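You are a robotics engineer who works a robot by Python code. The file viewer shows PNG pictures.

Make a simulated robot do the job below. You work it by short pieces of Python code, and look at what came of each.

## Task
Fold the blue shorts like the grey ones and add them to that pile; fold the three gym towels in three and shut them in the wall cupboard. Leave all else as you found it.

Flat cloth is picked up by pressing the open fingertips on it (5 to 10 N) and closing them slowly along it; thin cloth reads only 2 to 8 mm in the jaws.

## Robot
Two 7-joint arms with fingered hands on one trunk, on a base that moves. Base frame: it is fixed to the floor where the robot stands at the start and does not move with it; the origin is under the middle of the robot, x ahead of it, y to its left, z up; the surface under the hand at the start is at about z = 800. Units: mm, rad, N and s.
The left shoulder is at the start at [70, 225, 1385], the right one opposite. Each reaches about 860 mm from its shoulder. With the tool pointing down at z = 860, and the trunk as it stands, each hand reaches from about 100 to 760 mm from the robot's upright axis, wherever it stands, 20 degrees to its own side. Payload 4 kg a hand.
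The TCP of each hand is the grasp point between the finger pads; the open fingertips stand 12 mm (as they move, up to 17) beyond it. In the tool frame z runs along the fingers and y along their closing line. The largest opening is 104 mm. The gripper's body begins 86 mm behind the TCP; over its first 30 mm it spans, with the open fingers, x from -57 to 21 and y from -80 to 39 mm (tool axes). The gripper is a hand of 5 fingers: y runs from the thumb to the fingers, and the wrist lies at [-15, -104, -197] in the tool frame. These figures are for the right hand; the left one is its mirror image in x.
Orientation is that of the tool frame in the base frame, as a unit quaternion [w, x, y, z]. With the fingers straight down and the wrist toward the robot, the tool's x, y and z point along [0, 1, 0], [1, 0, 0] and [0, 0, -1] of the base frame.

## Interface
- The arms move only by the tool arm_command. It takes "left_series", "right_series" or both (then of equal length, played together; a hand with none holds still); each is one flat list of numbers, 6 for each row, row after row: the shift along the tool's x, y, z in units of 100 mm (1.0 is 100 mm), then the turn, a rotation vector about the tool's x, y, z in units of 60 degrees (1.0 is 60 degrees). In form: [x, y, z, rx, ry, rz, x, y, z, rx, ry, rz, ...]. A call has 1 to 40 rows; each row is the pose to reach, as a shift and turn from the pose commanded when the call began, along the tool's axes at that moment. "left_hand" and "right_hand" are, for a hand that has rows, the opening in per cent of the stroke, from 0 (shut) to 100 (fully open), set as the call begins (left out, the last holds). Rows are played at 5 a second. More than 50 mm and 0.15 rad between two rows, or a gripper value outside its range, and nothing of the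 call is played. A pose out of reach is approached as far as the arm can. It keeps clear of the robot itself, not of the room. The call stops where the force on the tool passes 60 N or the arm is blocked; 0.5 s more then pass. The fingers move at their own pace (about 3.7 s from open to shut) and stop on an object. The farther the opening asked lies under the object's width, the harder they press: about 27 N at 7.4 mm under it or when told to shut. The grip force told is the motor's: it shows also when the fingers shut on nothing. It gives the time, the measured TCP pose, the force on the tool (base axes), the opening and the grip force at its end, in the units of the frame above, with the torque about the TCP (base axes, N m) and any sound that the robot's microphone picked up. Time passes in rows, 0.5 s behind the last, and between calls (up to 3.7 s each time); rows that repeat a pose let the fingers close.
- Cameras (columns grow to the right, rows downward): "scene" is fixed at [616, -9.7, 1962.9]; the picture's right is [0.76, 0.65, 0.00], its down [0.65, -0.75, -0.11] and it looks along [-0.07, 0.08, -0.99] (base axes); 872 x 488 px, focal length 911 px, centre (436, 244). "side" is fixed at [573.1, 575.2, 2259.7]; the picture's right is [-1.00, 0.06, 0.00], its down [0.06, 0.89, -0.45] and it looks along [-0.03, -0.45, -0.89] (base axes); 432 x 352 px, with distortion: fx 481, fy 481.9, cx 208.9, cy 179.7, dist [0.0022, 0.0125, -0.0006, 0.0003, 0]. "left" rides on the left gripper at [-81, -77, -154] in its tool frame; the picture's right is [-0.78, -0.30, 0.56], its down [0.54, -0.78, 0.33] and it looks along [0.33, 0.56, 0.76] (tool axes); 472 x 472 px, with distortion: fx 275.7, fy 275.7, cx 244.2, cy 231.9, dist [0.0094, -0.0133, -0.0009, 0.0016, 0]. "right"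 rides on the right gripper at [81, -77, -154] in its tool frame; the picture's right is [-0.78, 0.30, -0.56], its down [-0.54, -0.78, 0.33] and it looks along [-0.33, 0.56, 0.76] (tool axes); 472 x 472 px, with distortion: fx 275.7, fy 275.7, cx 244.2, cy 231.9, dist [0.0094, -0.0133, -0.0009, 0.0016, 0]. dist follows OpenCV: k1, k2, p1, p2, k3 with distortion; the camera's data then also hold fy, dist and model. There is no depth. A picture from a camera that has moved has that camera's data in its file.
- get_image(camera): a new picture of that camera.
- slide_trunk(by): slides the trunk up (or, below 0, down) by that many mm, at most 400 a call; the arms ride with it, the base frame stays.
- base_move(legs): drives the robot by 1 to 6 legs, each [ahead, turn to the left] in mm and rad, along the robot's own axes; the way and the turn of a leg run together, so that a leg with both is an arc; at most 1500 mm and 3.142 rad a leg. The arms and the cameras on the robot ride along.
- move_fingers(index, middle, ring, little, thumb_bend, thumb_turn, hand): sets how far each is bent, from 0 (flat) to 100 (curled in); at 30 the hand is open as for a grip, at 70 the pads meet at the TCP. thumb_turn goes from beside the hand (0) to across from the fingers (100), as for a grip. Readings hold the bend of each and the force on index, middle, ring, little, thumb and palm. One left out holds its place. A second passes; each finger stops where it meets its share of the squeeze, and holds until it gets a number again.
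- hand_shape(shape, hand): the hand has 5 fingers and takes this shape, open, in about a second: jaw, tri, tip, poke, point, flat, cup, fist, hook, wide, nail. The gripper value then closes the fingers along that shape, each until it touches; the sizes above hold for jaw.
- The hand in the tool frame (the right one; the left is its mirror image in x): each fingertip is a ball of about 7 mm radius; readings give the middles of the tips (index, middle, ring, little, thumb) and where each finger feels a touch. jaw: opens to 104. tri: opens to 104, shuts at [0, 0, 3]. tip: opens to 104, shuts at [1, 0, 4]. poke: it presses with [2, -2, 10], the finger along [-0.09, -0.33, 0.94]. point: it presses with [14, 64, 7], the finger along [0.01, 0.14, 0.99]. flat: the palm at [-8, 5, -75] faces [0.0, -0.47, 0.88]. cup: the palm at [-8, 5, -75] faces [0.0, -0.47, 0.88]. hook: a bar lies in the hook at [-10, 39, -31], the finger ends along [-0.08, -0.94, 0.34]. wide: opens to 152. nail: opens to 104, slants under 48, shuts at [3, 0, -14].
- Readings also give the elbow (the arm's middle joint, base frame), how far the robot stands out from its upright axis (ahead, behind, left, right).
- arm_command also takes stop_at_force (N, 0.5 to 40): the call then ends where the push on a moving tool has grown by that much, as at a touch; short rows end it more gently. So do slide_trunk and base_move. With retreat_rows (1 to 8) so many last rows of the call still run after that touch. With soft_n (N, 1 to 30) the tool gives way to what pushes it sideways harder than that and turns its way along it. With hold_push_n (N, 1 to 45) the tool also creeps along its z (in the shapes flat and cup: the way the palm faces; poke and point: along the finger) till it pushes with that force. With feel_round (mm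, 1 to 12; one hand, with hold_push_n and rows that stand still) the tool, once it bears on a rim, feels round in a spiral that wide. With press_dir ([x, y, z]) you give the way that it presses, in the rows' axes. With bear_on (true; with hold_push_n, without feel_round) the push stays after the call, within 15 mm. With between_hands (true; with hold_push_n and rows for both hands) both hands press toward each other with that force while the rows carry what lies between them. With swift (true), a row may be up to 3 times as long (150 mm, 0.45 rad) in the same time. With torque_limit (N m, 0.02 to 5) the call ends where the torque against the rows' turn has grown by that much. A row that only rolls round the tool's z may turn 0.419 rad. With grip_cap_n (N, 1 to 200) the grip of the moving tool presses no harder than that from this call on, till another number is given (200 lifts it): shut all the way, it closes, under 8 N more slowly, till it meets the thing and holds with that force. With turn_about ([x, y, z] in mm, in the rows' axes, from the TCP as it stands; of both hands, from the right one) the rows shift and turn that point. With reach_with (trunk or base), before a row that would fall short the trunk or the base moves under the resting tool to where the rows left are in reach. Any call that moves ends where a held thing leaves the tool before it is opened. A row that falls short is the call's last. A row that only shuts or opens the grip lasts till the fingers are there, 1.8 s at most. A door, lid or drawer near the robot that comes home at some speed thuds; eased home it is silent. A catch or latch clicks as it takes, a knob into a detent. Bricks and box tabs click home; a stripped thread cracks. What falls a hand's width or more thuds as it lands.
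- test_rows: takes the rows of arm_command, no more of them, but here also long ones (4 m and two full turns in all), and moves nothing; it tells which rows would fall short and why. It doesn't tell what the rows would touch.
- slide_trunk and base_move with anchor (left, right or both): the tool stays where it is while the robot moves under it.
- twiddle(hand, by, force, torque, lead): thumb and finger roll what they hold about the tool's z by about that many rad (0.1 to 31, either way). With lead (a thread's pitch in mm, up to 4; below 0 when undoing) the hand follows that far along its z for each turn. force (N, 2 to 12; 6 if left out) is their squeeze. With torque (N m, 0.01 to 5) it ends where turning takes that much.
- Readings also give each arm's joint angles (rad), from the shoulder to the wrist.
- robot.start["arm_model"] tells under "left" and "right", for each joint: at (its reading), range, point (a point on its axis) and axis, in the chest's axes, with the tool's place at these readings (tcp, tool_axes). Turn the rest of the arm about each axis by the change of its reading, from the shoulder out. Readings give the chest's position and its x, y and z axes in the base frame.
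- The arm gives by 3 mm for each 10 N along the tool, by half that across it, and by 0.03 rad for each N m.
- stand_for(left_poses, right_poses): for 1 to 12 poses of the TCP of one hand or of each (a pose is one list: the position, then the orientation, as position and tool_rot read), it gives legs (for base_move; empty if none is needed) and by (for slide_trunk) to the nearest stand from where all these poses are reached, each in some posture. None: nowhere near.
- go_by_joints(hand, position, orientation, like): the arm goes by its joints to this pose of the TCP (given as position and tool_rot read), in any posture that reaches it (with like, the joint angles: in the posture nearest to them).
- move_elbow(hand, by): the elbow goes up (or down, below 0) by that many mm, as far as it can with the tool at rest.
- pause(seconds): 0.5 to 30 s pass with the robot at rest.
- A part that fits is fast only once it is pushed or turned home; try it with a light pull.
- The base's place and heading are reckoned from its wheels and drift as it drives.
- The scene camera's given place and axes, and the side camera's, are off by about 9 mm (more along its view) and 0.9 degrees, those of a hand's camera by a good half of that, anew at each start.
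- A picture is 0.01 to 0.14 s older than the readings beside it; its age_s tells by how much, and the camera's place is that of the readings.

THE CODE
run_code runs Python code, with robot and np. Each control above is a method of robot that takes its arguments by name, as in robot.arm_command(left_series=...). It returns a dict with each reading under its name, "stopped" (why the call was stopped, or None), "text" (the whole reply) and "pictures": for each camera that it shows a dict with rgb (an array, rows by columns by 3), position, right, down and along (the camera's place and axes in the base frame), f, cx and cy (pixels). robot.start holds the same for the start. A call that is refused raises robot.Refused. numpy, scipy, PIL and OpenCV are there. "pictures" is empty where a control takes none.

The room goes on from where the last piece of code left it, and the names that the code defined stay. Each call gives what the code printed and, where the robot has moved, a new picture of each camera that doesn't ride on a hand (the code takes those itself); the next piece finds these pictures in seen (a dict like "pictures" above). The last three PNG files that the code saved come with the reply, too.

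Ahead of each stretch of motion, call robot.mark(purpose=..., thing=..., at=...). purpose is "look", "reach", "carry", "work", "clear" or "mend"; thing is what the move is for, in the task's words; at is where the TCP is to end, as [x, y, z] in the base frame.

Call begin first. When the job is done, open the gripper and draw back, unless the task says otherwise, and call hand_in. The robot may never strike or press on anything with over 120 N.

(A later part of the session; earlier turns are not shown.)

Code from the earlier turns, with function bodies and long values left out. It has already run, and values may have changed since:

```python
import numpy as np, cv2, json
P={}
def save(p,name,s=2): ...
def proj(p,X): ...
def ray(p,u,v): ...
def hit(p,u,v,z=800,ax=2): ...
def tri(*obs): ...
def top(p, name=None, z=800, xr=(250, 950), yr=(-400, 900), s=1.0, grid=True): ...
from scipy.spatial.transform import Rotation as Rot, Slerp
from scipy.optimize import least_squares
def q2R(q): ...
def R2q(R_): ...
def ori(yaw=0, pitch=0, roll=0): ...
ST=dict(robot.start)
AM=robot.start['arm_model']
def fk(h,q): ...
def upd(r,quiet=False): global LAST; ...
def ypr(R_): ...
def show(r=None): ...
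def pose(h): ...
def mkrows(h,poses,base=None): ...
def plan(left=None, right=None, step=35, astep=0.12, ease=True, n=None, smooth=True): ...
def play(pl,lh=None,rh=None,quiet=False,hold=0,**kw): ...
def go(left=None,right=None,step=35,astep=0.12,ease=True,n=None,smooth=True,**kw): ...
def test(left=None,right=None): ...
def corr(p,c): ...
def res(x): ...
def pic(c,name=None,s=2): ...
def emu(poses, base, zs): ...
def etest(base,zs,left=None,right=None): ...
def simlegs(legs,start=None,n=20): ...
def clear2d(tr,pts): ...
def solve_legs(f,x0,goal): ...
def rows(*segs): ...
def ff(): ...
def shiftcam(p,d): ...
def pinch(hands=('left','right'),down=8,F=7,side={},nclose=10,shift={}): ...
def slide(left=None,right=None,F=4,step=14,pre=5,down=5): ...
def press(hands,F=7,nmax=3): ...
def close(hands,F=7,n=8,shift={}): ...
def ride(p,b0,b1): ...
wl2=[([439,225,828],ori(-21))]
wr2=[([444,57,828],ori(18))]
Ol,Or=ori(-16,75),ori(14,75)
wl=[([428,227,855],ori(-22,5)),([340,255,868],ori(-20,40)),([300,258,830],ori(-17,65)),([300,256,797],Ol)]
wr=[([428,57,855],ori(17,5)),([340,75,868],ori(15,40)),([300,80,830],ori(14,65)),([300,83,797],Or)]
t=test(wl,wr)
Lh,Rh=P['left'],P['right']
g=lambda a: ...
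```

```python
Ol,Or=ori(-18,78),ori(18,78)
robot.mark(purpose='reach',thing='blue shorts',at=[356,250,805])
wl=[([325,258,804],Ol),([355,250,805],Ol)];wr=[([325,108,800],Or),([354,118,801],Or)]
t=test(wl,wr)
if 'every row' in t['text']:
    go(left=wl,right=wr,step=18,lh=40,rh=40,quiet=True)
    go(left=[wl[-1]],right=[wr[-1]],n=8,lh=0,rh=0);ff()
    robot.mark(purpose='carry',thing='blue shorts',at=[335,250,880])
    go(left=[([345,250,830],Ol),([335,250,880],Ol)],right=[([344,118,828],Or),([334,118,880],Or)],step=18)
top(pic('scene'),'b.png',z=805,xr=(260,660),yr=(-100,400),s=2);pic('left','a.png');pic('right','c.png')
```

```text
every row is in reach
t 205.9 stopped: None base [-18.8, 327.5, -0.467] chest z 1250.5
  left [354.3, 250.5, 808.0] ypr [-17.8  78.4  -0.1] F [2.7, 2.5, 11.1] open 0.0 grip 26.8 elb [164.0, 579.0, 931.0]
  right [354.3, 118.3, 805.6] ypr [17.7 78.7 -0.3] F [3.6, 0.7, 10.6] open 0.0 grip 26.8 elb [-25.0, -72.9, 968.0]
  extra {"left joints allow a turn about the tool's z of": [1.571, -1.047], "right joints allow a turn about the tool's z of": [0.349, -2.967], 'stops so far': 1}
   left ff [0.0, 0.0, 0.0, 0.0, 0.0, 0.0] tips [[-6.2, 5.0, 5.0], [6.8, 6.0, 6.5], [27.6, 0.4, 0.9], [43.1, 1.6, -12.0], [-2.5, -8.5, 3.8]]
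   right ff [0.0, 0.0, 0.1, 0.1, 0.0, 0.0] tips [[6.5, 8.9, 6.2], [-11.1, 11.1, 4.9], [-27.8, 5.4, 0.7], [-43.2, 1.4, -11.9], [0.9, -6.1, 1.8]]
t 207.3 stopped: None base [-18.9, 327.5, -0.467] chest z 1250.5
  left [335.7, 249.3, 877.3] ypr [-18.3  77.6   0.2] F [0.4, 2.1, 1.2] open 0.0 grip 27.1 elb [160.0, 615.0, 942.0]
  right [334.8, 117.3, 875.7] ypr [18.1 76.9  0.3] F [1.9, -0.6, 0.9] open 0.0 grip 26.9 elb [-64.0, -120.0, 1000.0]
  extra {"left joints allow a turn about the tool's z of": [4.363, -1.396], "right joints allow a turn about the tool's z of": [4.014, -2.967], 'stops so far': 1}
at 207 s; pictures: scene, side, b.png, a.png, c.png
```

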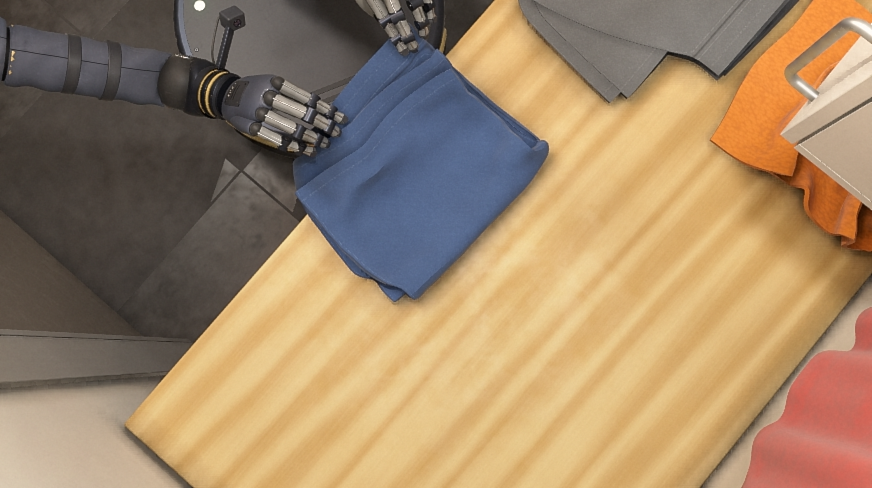

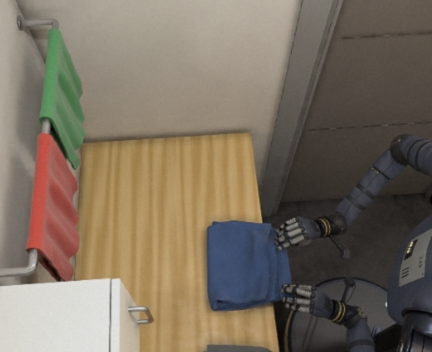

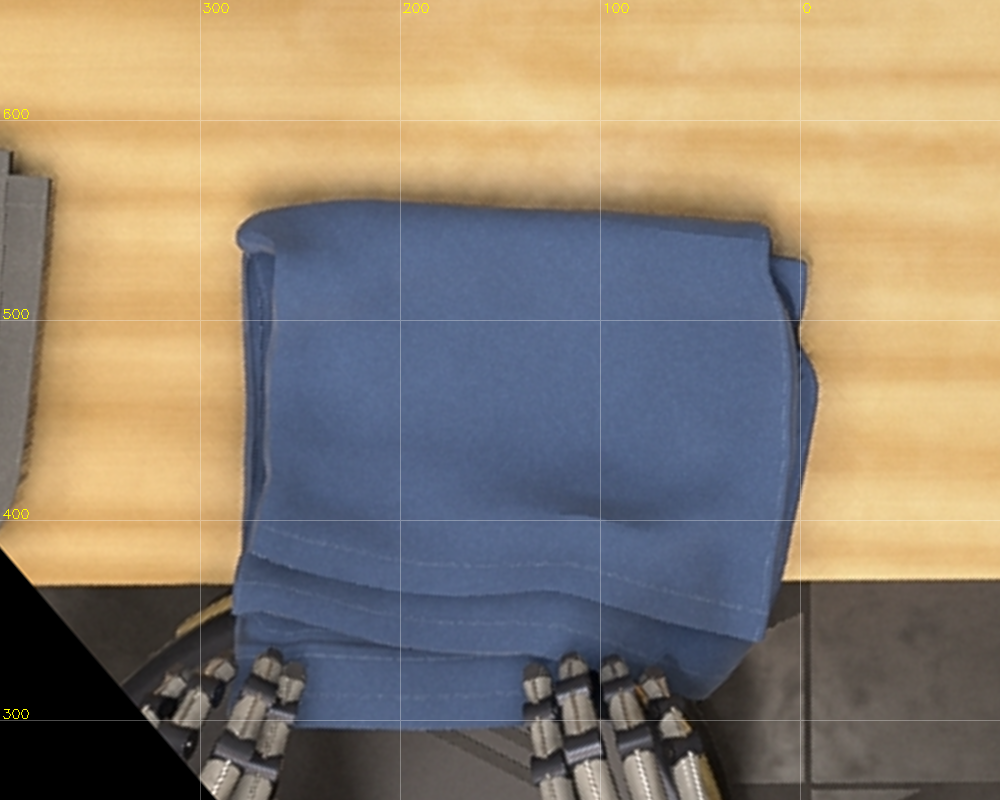

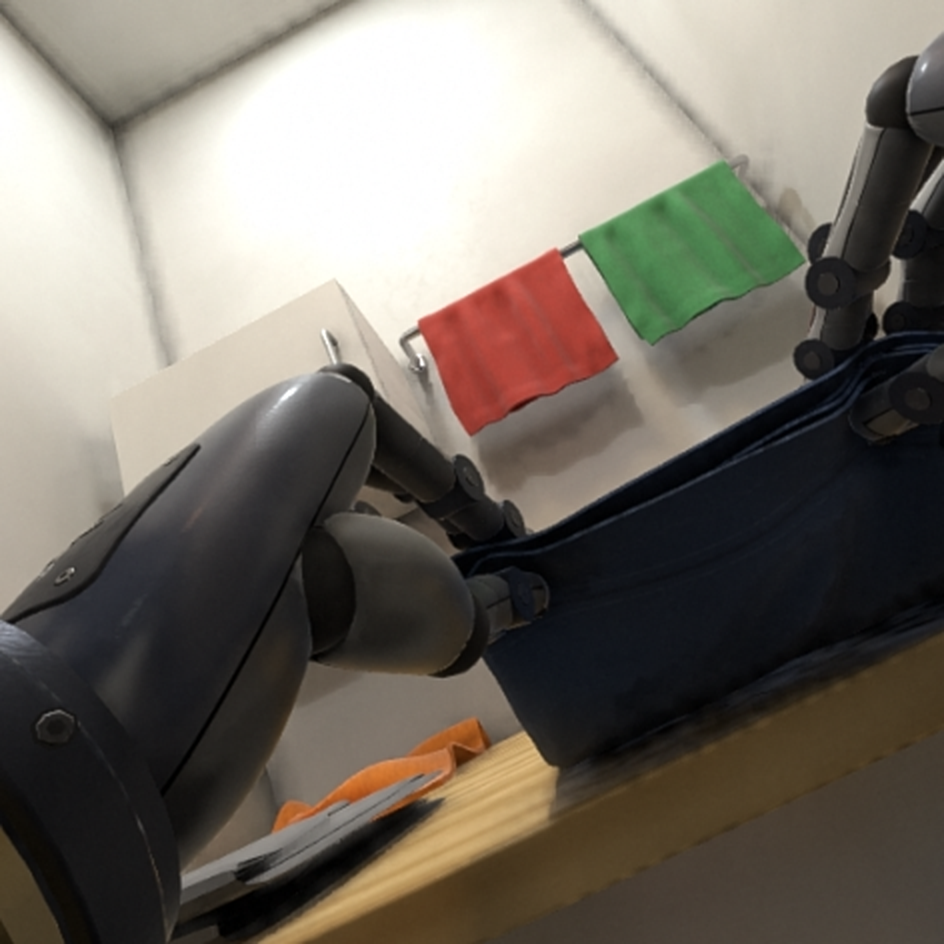

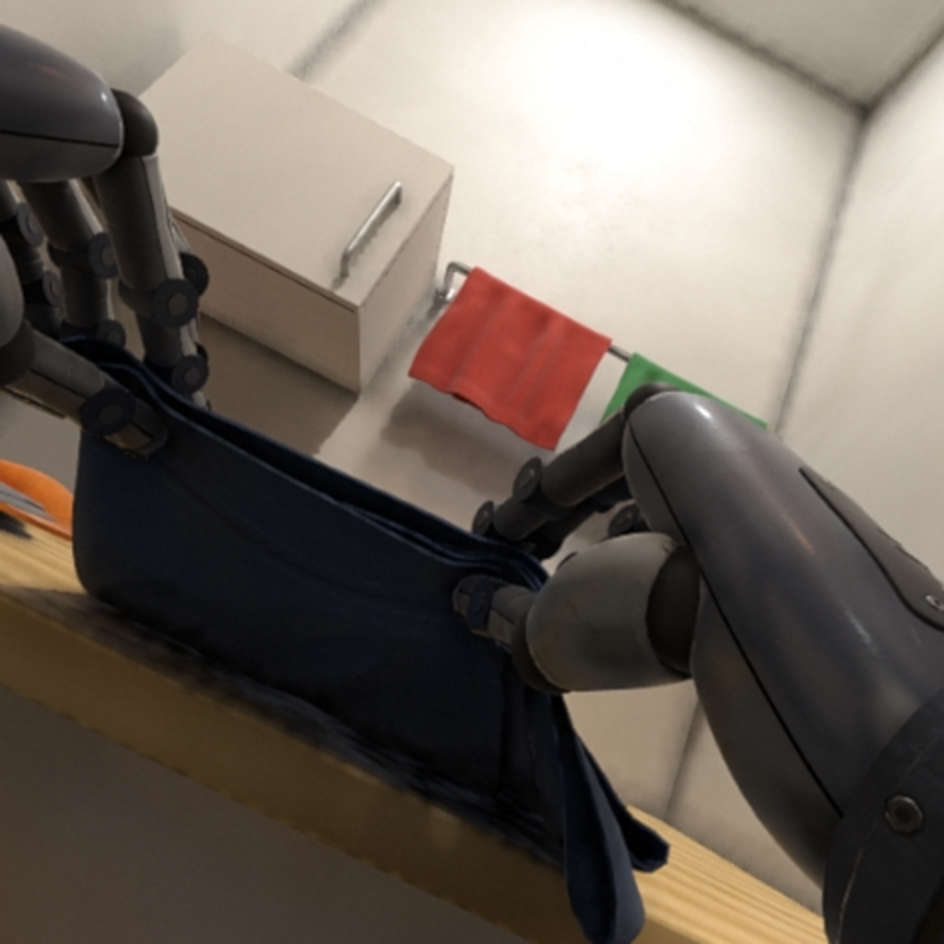

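```python
robot.mark(purpose='carry',thing='blue shorts',at=[440,250,1105])
wl=[([380,250,970],ori(-18,70)),([440,250,1105],ori(-18,55))];wr=[([380,118,970],ori(18,70)),([440,118,1105],ori(18,55))]
t=test(wl,wr)
if 'every row' in t['text']: go(left=wl,right=wr,step=22)
top(pic('scene'),'b.png',z=805,xr=(260,760),yr=(-100,400),s=1.6);pic('left','a.png');pic('right','c.png')
```

```text
left hand would fall short: row 2 (row 2: joint 4 at its end (1 is at the shoulder); short by 26.0 mm and 0.052 rad; the last pose is in reach with the trunk moved by 50.0 mm; with reach_with the robot looks for a place from which the rows are in reach)
at 207 s; pictures: scene, side, b.png, a.png, c.png
```

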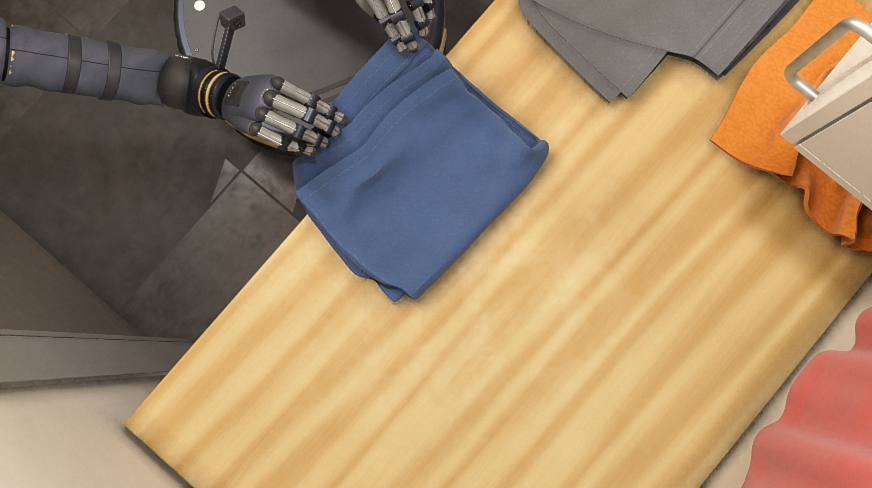

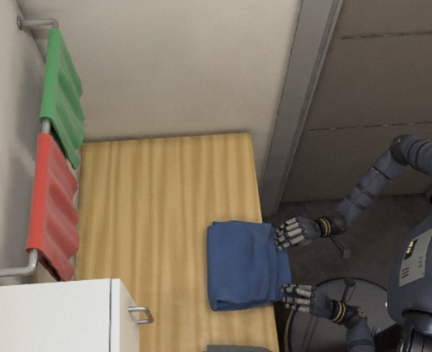

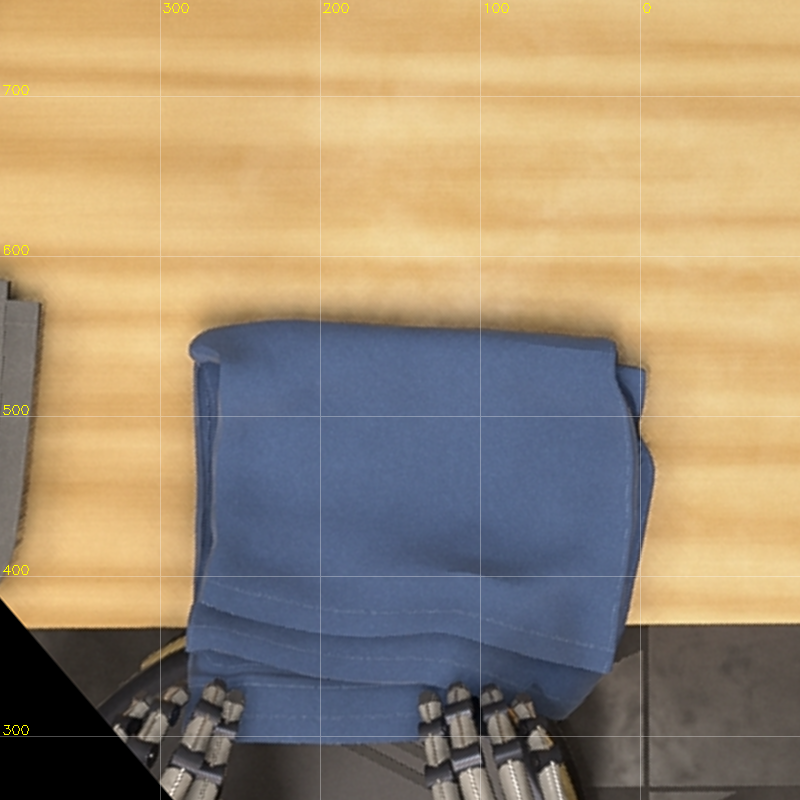

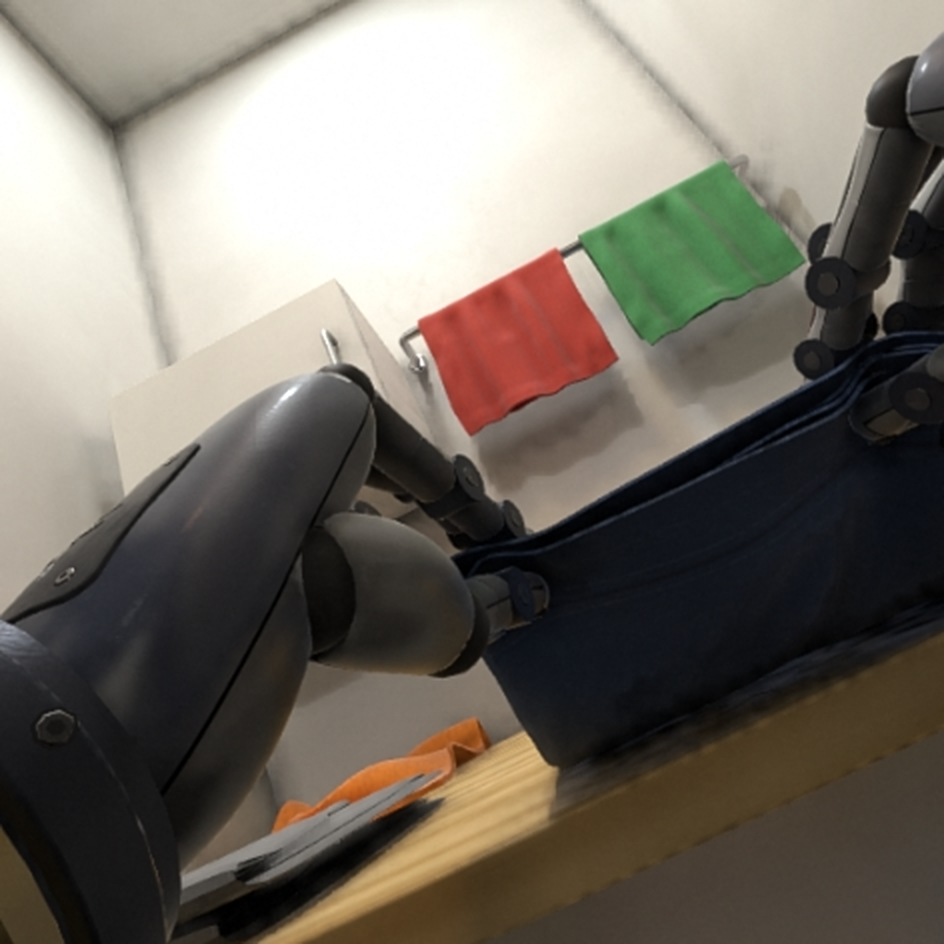

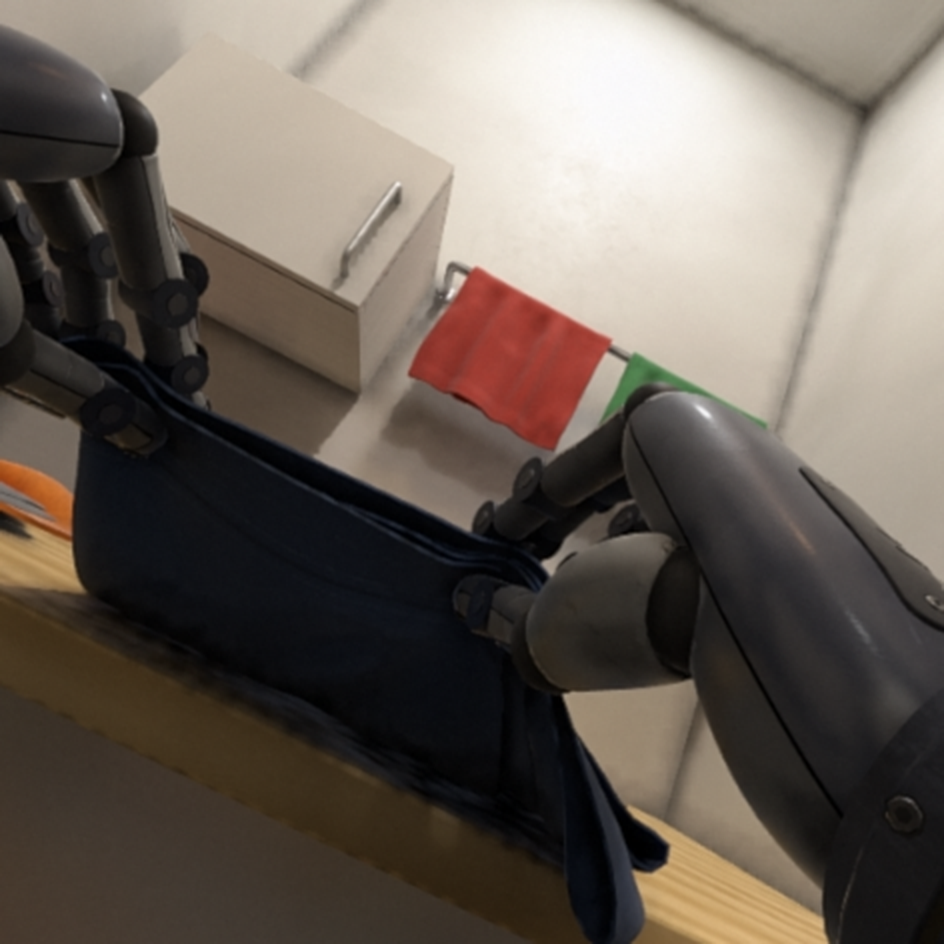

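```python
robot.mark(purpose='carry',thing='blue shorts',at=[500,240,1290])
wl=[([400,245,960],ori(-18,70)),([500,240,1100],ori(-18,55))];wr=[([400,113,960],ori(18,70)),([500,108,1100],ori(18,55))]
t=test(wl,wr)
if 'every row' in t['text']:
    go(left=wl,right=wr,step=22)
    upd(robot.slide_trunk(by=189))
top(pic('scene'),'b.png',z=805,xr=(260,760),yr=(-100,400),s=1.6);pic('left','a.png');pic('right','c.png')
```

```text
every row is in reach
t 210.9 stopped: None base [-18.9, 327.5, -0.467] chest z 1249.8
  left [500.2, 240.3, 1099.7] ypr [-18.1  55.   -0. ] F [1.2, 0.5, 2.6] open 0.0 grip 26.8 elb [273.0, 583.0, 959.0]
  right [498.7, 107.4, 1100.2] ypr [17.9 55.3 -0. ] F [2.3, 0.4, -0.3] open 0.0 grip 27.1 elb [63.0, -185.0, 1126.0]
  extra {"left joints allow a turn about the tool's z of": [5.76, -1.047], "right joints allow a turn about the tool's z of": [2.094, -5.236], 'stops so far': 1}
t 213.9 stopped: None base [-18.9, 327.5, -0.467] chest z 1438.7
  left [500.3, 240.4, 1288.0] ypr [-18.   55.1   0. ] F [2.5, -0.5, 1.1] open 0.0 grip 27.4 elb [274.0, 584.0, 1148.0]
  right [499.6, 107.4, 1288.2] ypr [17.9 55.2  0.1] F [1.8, -0.2, -0.2] open 0.0 grip 27.1 elb [64.0, -185.0, 1317.0]
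  extra {'stops so far': 1}
at 215 s; pictures: scene, side, b.png, a.png, c.png
```

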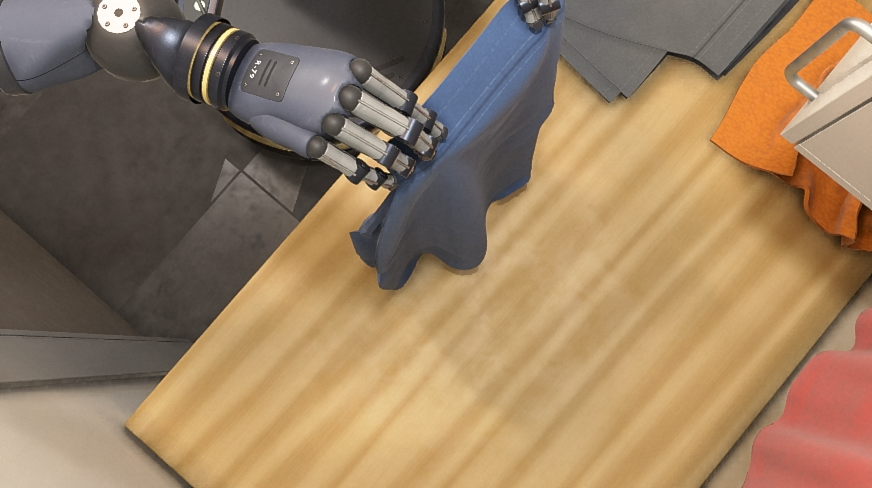

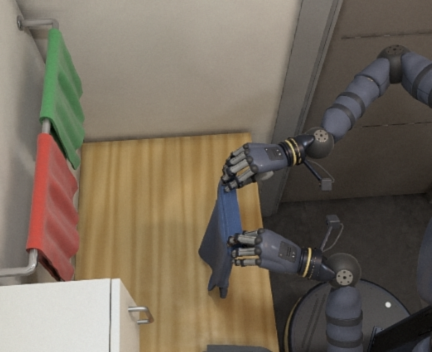

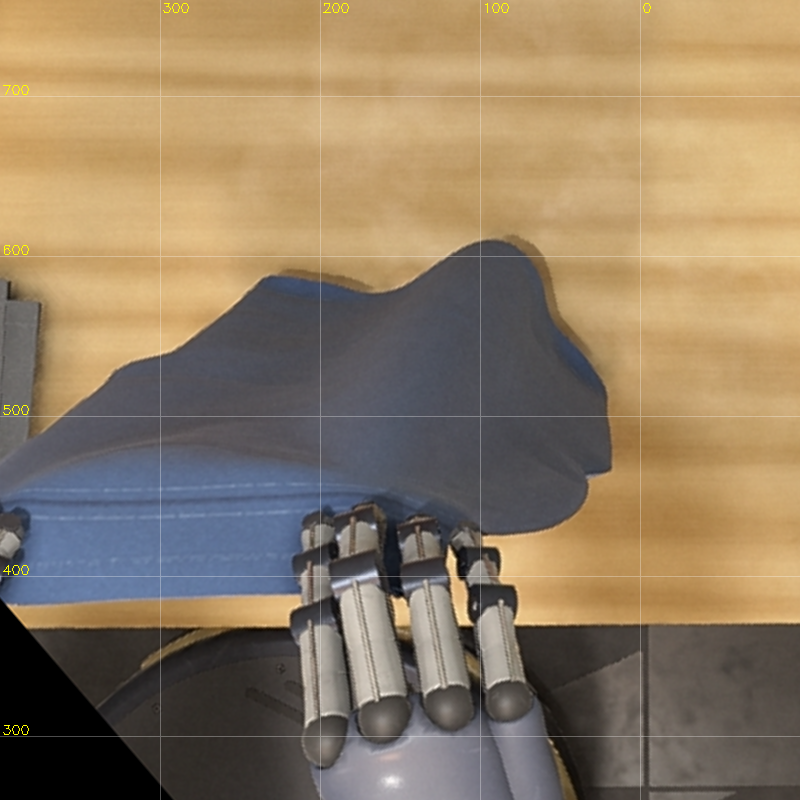

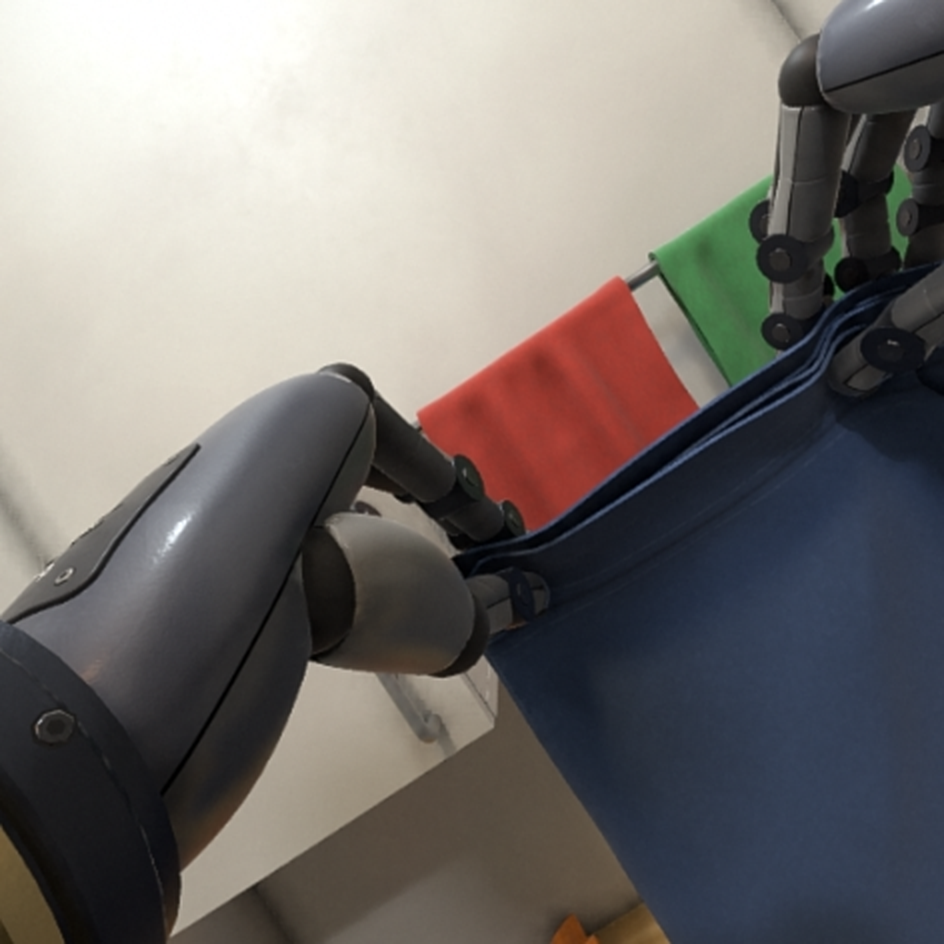

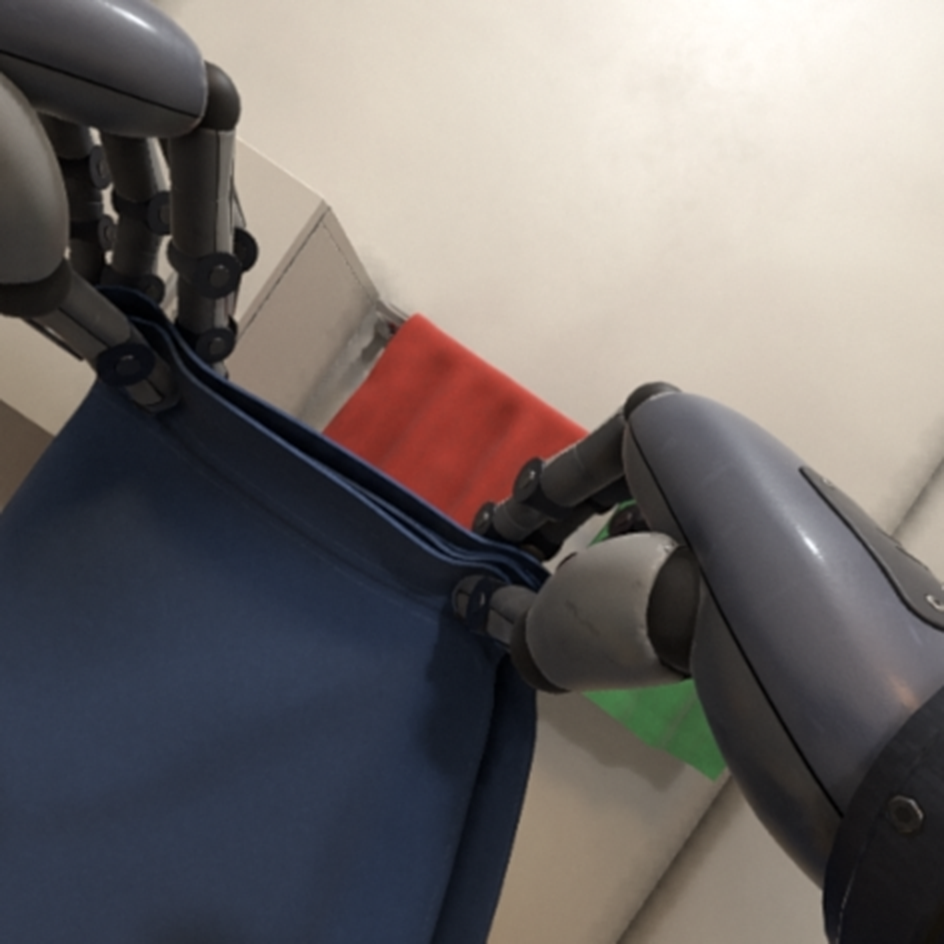

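```python
def l2w(a,l,z,b=None):
    x,y,th=b if b is not None else ST['robot x, y, heading'];return [x+a*np.cos(th)-l*np.sin(th),y+a*np.sin(th)+l*np.cos(th),z]
def w2l(p,b=None):
    x,y,th=b if b is not None else ST['robot x, y, heading'];dx,dy=p[0]-x,p[1]-y;return (dx*np.cos(th)+dy*np.sin(th),-dx*np.sin(th)+dy*np.cos(th))
def bodypts():
    d={'base':(0,0,272),'col':(-200,0,100),'lsh':(70,225,75),'rsh':(70,-225,75)}
    for h in('left','right'):
        p,R_=pose(h);sx=1 if h=='right' else -1
        d[h[0]+'elb']=(*w2l(ST[h+'_elbow']),50);d[h[0]+'tcp']=(*w2l(p),60);d[h[0]+'wr']=(*w2l(p+R_.apply([-15*sx,-104,-197])),48)
    return d
hd=np.degrees(ST['robot x, y, heading'][2])
wl=[(l2w(535,240,1340),ori(hd-20,55))];wr=[(l2w(479,121,1350),ori(hd+16,55))]
t=test(wl,wr)
robot.mark(purpose='carry',thing='blue shorts',at=[575,665,1320])
if 'every row' in t['text']: go(left=wl,right=wr,step=15,astep=0.07)
goal=np.array([100,170,np.radians(25)])
legs=solve_legs(lambda x:[[20,x[0]],[x[1],0],[90,x[2]]],[-0.6,120,1.5],goal)
print(np.round(legs,3).tolist(),clear2d(simlegs(legs),bodypts()))
```

```text
every row is in reach
t 221.0 stopped: stopped in row 8 (left hand): the arm was blocked (forearm on something outside); the commanded pose is now the measured one base [-18.9, 327.5, -0.467] chest z 1438.9
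  left [537.6, 273.2, 1318.9] ypr [-34.6  55.3  -0.4] F [0.9, 1.0, 2.4] open 0.0 grip 27.1 elb [307.0, 696.0, 1232.0]
  right [477.2, 171.2, 1324.5] ypr [ 1.3 55.   0.3] F [0.6, -1.9, -1.3] open 0.0 grip 26.8 elb [138.0, -131.0, 1303.0]
  extra {"left joints allow a turn about the tool's z of": [0.873, -1.571], "right joints allow a turn about the tool's z of": [1.396, -2.967], 'the left forearm leant on something, up to 21 N': '', 'stops so far': 2, 'stopped in row 8 (left hand)': 'the arm was blocked (forearm on something outside); the commanded pose is now the measured one'}
[[20.0, -0.807], [115.367, 0.0], [90.0, 1.71]] {'base': (230, 144, 372), 'col': (377, 140, 69), 'lsh': (458, 172, 339), 'rsh': (194, 489, 334), 'lelb': (504, -2, 569), 'ltcp': (35, 111, 680), 'lwr': (268, 173, 487), 'relb': (-18, 685, 607), 'rtcp': (8, 221, 652), 'rwr': (170, 419, 463)}
at 221 s; pictures: scene, side
```

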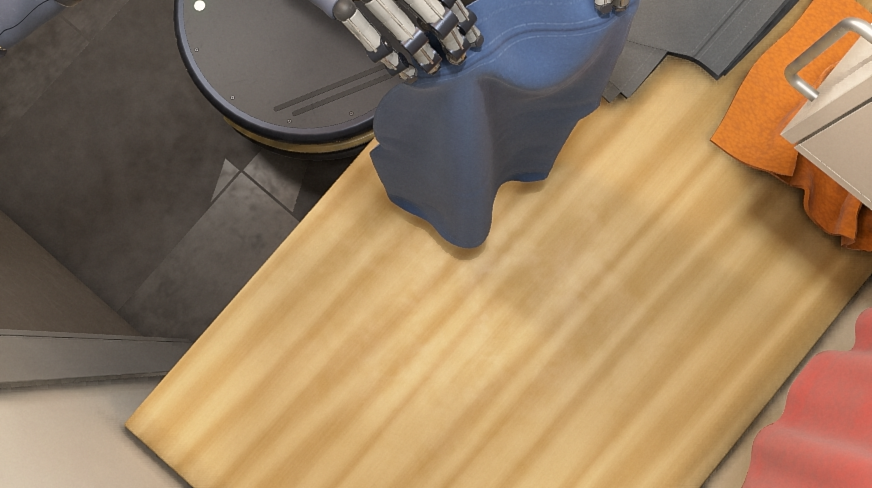

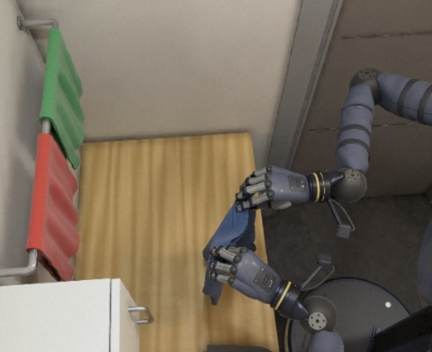

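```python
robot.mark(purpose='mend',thing='blue shorts',at=list(pose('left')[0]))
upd(robot.move_elbow(hand='left',by=-110))
def w2c(p,R_,b,zc):
    Rb=Rot.from_euler('z',b[2]);return Rb.inv().apply(np.array(p,float)-[b[0],b[1],zc]),(Rb.inv()*R_ if R_ is not None else None)
def c2w(p,b,zc): return Rot.from_euler('z',b[2]).apply(p)+[b[0],b[1],zc]
def fkJ(h,q):
    m=AM[h];Rm=np.eye(3);t=np.zeros(3);pts=[];ax=[]
    for i in range(7):
        p=np.array(m['point'][i]);a=np.array(m['axis'][i]);a=a/np.linalg.norm(a)
        pts.append(Rm@p+t);ax.append(Rm@a)
        Ri=cv2.Rodrigues(a*(q[i]-m['at'][i]))[0];t=t+Rm@(p-Ri@p);Rm=Rm@Ri
    tcp=Rm@np.array(m['tcp'])+t;pts=np.array(pts);ax=np.array(ax)
    return tcp,Rm@np.array(m['tool_axes']).T,pts,np.vstack([np.cross(ax,tcp-pts).T/300,ax.T])
def ik_elb(h,p,R_,e):
    lo,hi=np.array(AM[h]['range']).T;best=None
    for q0 in (np.array(AM[h]['at']),np.array(ST[h+'_joint angles'])):
        def f(q):
            t,Rm,pts=fk(h,q);return np.r_[t-p,300*Rot.from_matrix(R_.as_matrix()@Rm.T).as_rotvec(),0.3*(pts[3]-e)]
        s=least_squares(f,np.clip(q0,lo+1e-3,hi-1e-3),bounds=(lo,hi))
        if best is None or s.cost<best.cost:best=s
    return best.x
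def track(h,q,poses,W=np.ones(7),k=0.0,qr=None):
    q=np.array(q,float);out=[];lo,hi=np.array(AM[h]['range']).T
    for p,R_ in poses:
        for it in range(4):
            t,Rm,pts,J=fkJ(h,q);e=np.r_[(p-t)/300,Rot.from_matrix(R_.as_matrix()@Rm.T).as_rotvec()]
            Jw=J/W;Jp=(Jw.T@np.linalg.inv(Jw@Jw.T+1e-4*np.eye(6)))/W[:,None]
            dq=Jp@e
            if it==0 and k: dq+=(np.eye(7)-Jp@J)@(k*(qr-q))
            q=np.clip(q+dq,lo,hi)
        out.append(q.copy())
    return out
b1=(90.6,195.5,-0.861);b2=(-18.9,327.5,-0.467);b3=(-94.3,366.3,-0.537);b4=(-21.1,312.3,-0.782)
DATA=[('left',b2,1438.7,((500,240,1288),(-18,55,0),(274,584,1148)),((538,273,1319),(-34.6,55,0),(307,696,1232)),8),
('right',b2,1438.7,((500,107,1288),(18,55,0),(64,-185,1317)),((477,171,1324),(1.3,55,0),(138,-131,1303)),8),
('left',(0,0,0),1385,((517,253,1017),(0,0,0),(145,379,1103)),((400,300,1090),(55,10,0),(93,289,1062)),10),
('left',b2,1250,((336,249,877),(-18,78,0),(160,615,942)),((500,240,1100),(-18,55,0),(273,583,959)),15),
('right',b2,1250,((335,117,876),(18,77,0),(-64,-120,1000)),((499,107,1100),(18,55,0),(63,-185,1126)),15),
('left',b3,1440,((318,268,1204),(-10,50,0),(165,600,1129)),((531,268,1086),(-10,40,0),(241,616,1164)),14),
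('right',b3,1440,((318,54,1205),(6,50,0),(-191,-50,1173)),((530,54,1085),(6,40,0),(19,-18,1201)),14),
('left',b4,1250,((638,179,817),(-10,0,0),(484,498,1124)),((290,170,794),(-14,75,0),(213,455,922)),16),
('right',b4,1250,((438,97,816),(15,0,0),(63,-80,1052)),((290,-58,795),(8,75,0),(-144,-46,956)),16),
('left',b2,1250,((606,271,897),(-6,40,0),(294,598,974)),((490,245,871),(-5,0,0),(281,538,952)),14),
('right',b2,1250,((621,56,897),(10,40,0),(116,-51,1011)),((524,95,870),(35,0,0),(206,-98,1220)),14),
('left',b1,1250,((842,28,949),(0,10,-35),(601,420,1176)),((842,-100,900),(-10,10,-10),(615,256,1134)),12),
('right',b1,1250,((466,44,1045),(0,5,-35),(260,-149,1285)),((467,-176,965),(0,3,-20),(96,-299,1178)),12),
('left',b2,1250,((429,225,820),(-22,0,0),(249,568,945)),((299,256,795),(-16,75,0),(129,579,931)),14),
('right',b2,1250,((429,57,820),(17,0,0),(133,-162,1178)),((298,82,795),(14,75,0),(-90,-89,977)),14)]
CASES=[]
for h,b,zc,A,B_,n in DATA:
    pa,Ra=w2c(A[0],ori(*A[1]),b,zc);pb,Rb=w2c(B_[0],ori(*B_[1]),b,zc)
    qa=ik_elb(h,pa,Ra,w2c(A[2],None,b,zc)[0]);eb=w2c(B_[2],None,b,zc)[0];qb=ik_elb(h,pb,Rb,eb)
    sl=Slerp([0,1],Rot.concatenate([Ra,Rb]));ps=[(pa+(pb-pa)*s,sl(s)) for s in np.arange(1,n+1)/n]
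    CASES.append((h,qa,ps,eb,qb))
    e=fk(h,track(h,qa,ps)[-1])[2][3]
    print(h,'minnorm err',(e-eb).round(),'qa',qa.round(2),'qb',qb.round(2))
```

```text
t 222.6 stopped: None base [-18.8, 327.5, -0.467] chest z 1439.3
  left [538.2, 273.0, 1318.3] ypr [-34.6  55.   -0.2] F [0.1, 1.8, 1.2] open 0.0 grip 26.7 elb [215.0, 573.0, 1126.0]
  right [477.8, 171.3, 1324.8] ypr [ 1.3 55.   0.3] F [0.7, -1.0, -0.9] open 0.0 grip 26.8 elb [138.0, -131.0, 1303.0]
  extra {'the left forearm leant on something, up to 9 N': '', 'stops so far': 2}
left minnorm err [4. 1. 2.] qa [ 0.21  0.46 -0.7   2.43 -0.78 -1.27  0.93] qb [ 0.19  0.89 -0.4   2.46 -0.25 -0.89  1.06]
right minnorm err [ 2. -1. -0.] qa [ 1.08  0.69 -1.39  2.   -0.43 -0.49  1.59] qb [ 1.11  0.41 -1.44  2.19 -0.36 -1.22  1.39]
left minnorm err [10. 32.  8.] qa [ 0.19  0.5  -0.24  1.98  0.33 -1.4   0.4 ] qb [ 0.01  0.21 -0.22  2.4  -0.6  -1.97  0.86]
left minnorm err [ 0. -2. -2.] qa [-0.15  0.4  -1.16  1.64 -2.04 -1.52  1.98] qb [ 0.21  0.46 -0.69  2.43 -0.78 -1.27  0.92]
right minnorm err [ 2. -0. -0.] qa [ 0.34  0.69 -1.44  1.59 -2.22 -1.05  2.76] qb [ 1.07  0.69 -1.38  2.01 -0.42 -0.49  1.57]
left minnorm err [5. 6. 7.] qa [ 0.08  0.39 -1.12  2.37 -1.28 -1.64  1.11] qb [ 0.27  0.55 -0.75  1.84 -0.71 -1.17  1.39]
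right minnorm err [ 1. -1.  2.] qa [ 0.16  0.62 -0.56  2.16  0.22 -0.4   0.4 ] qb [ 0.72  0.19 -0.93  1.14  0.39 -0.18  0.28]
left minnorm err [17.  4.  1.] qa [ 0.87  0.97 -1.34  1.61  0.47 -1.12  1.54] qb [-0.03  0.19 -1.33  1.21 -1.76 -2.01  2.01]
right minnorm err [-9.  5. -5.] qa [ 0.93  0.04 -1.47  1.33  0.74 -0.86  0.32] qb [ 0.28  0.41 -1.01  0.98  0.25  1.12  0.29]
left minnorm err [ 9. 13.  8.] qa [ 0.26  0.54 -0.75  1.85 -0.72 -1.18  1.39] qb [ 0.28  0.33 -0.6   2.   -0.1  -1.68  0.97]
right minnorm err [-26. -25. -93.] qa [ 0.71  0.21 -0.92  1.17  0.4  -0.19  0.27] qb [ 1.51  0.22 -2.09  1.25  1.79 -0.4  -0.14]
left minnorm err [1. 0. 4.] qa [ 0.83  1.26 -1.17  1.69  0.31 -0.77  2.12] qb [ 1.07  0.75 -1.29  1.21  0.45 -1.    1.52]
right minnorm err [12. 15. 71.] qa [ 1.7  -0.34 -1.76  1.89  0.77 -1.68  1.18] qb [ 1.35  0.34 -1.63  1.85  0.61 -1.16  0.71]
left minnorm err [-5. -3. -1.] qa [ 0.15  0.38 -0.71  2.03 -0.1  -1.45  0.87] qb [-0.18  0.25 -1.18  1.3  -2.06 -1.66  2.15]
right minnorm err [-135.  182.  -47.] qa [ 1.35  0.51 -2.02  1.65  0.7  -0.54  0.94] qb [ 0.18  0.63 -1.33  1.31 -2.37 -1.2   2.9 ]
at 223 s; pictures: scene, side
```

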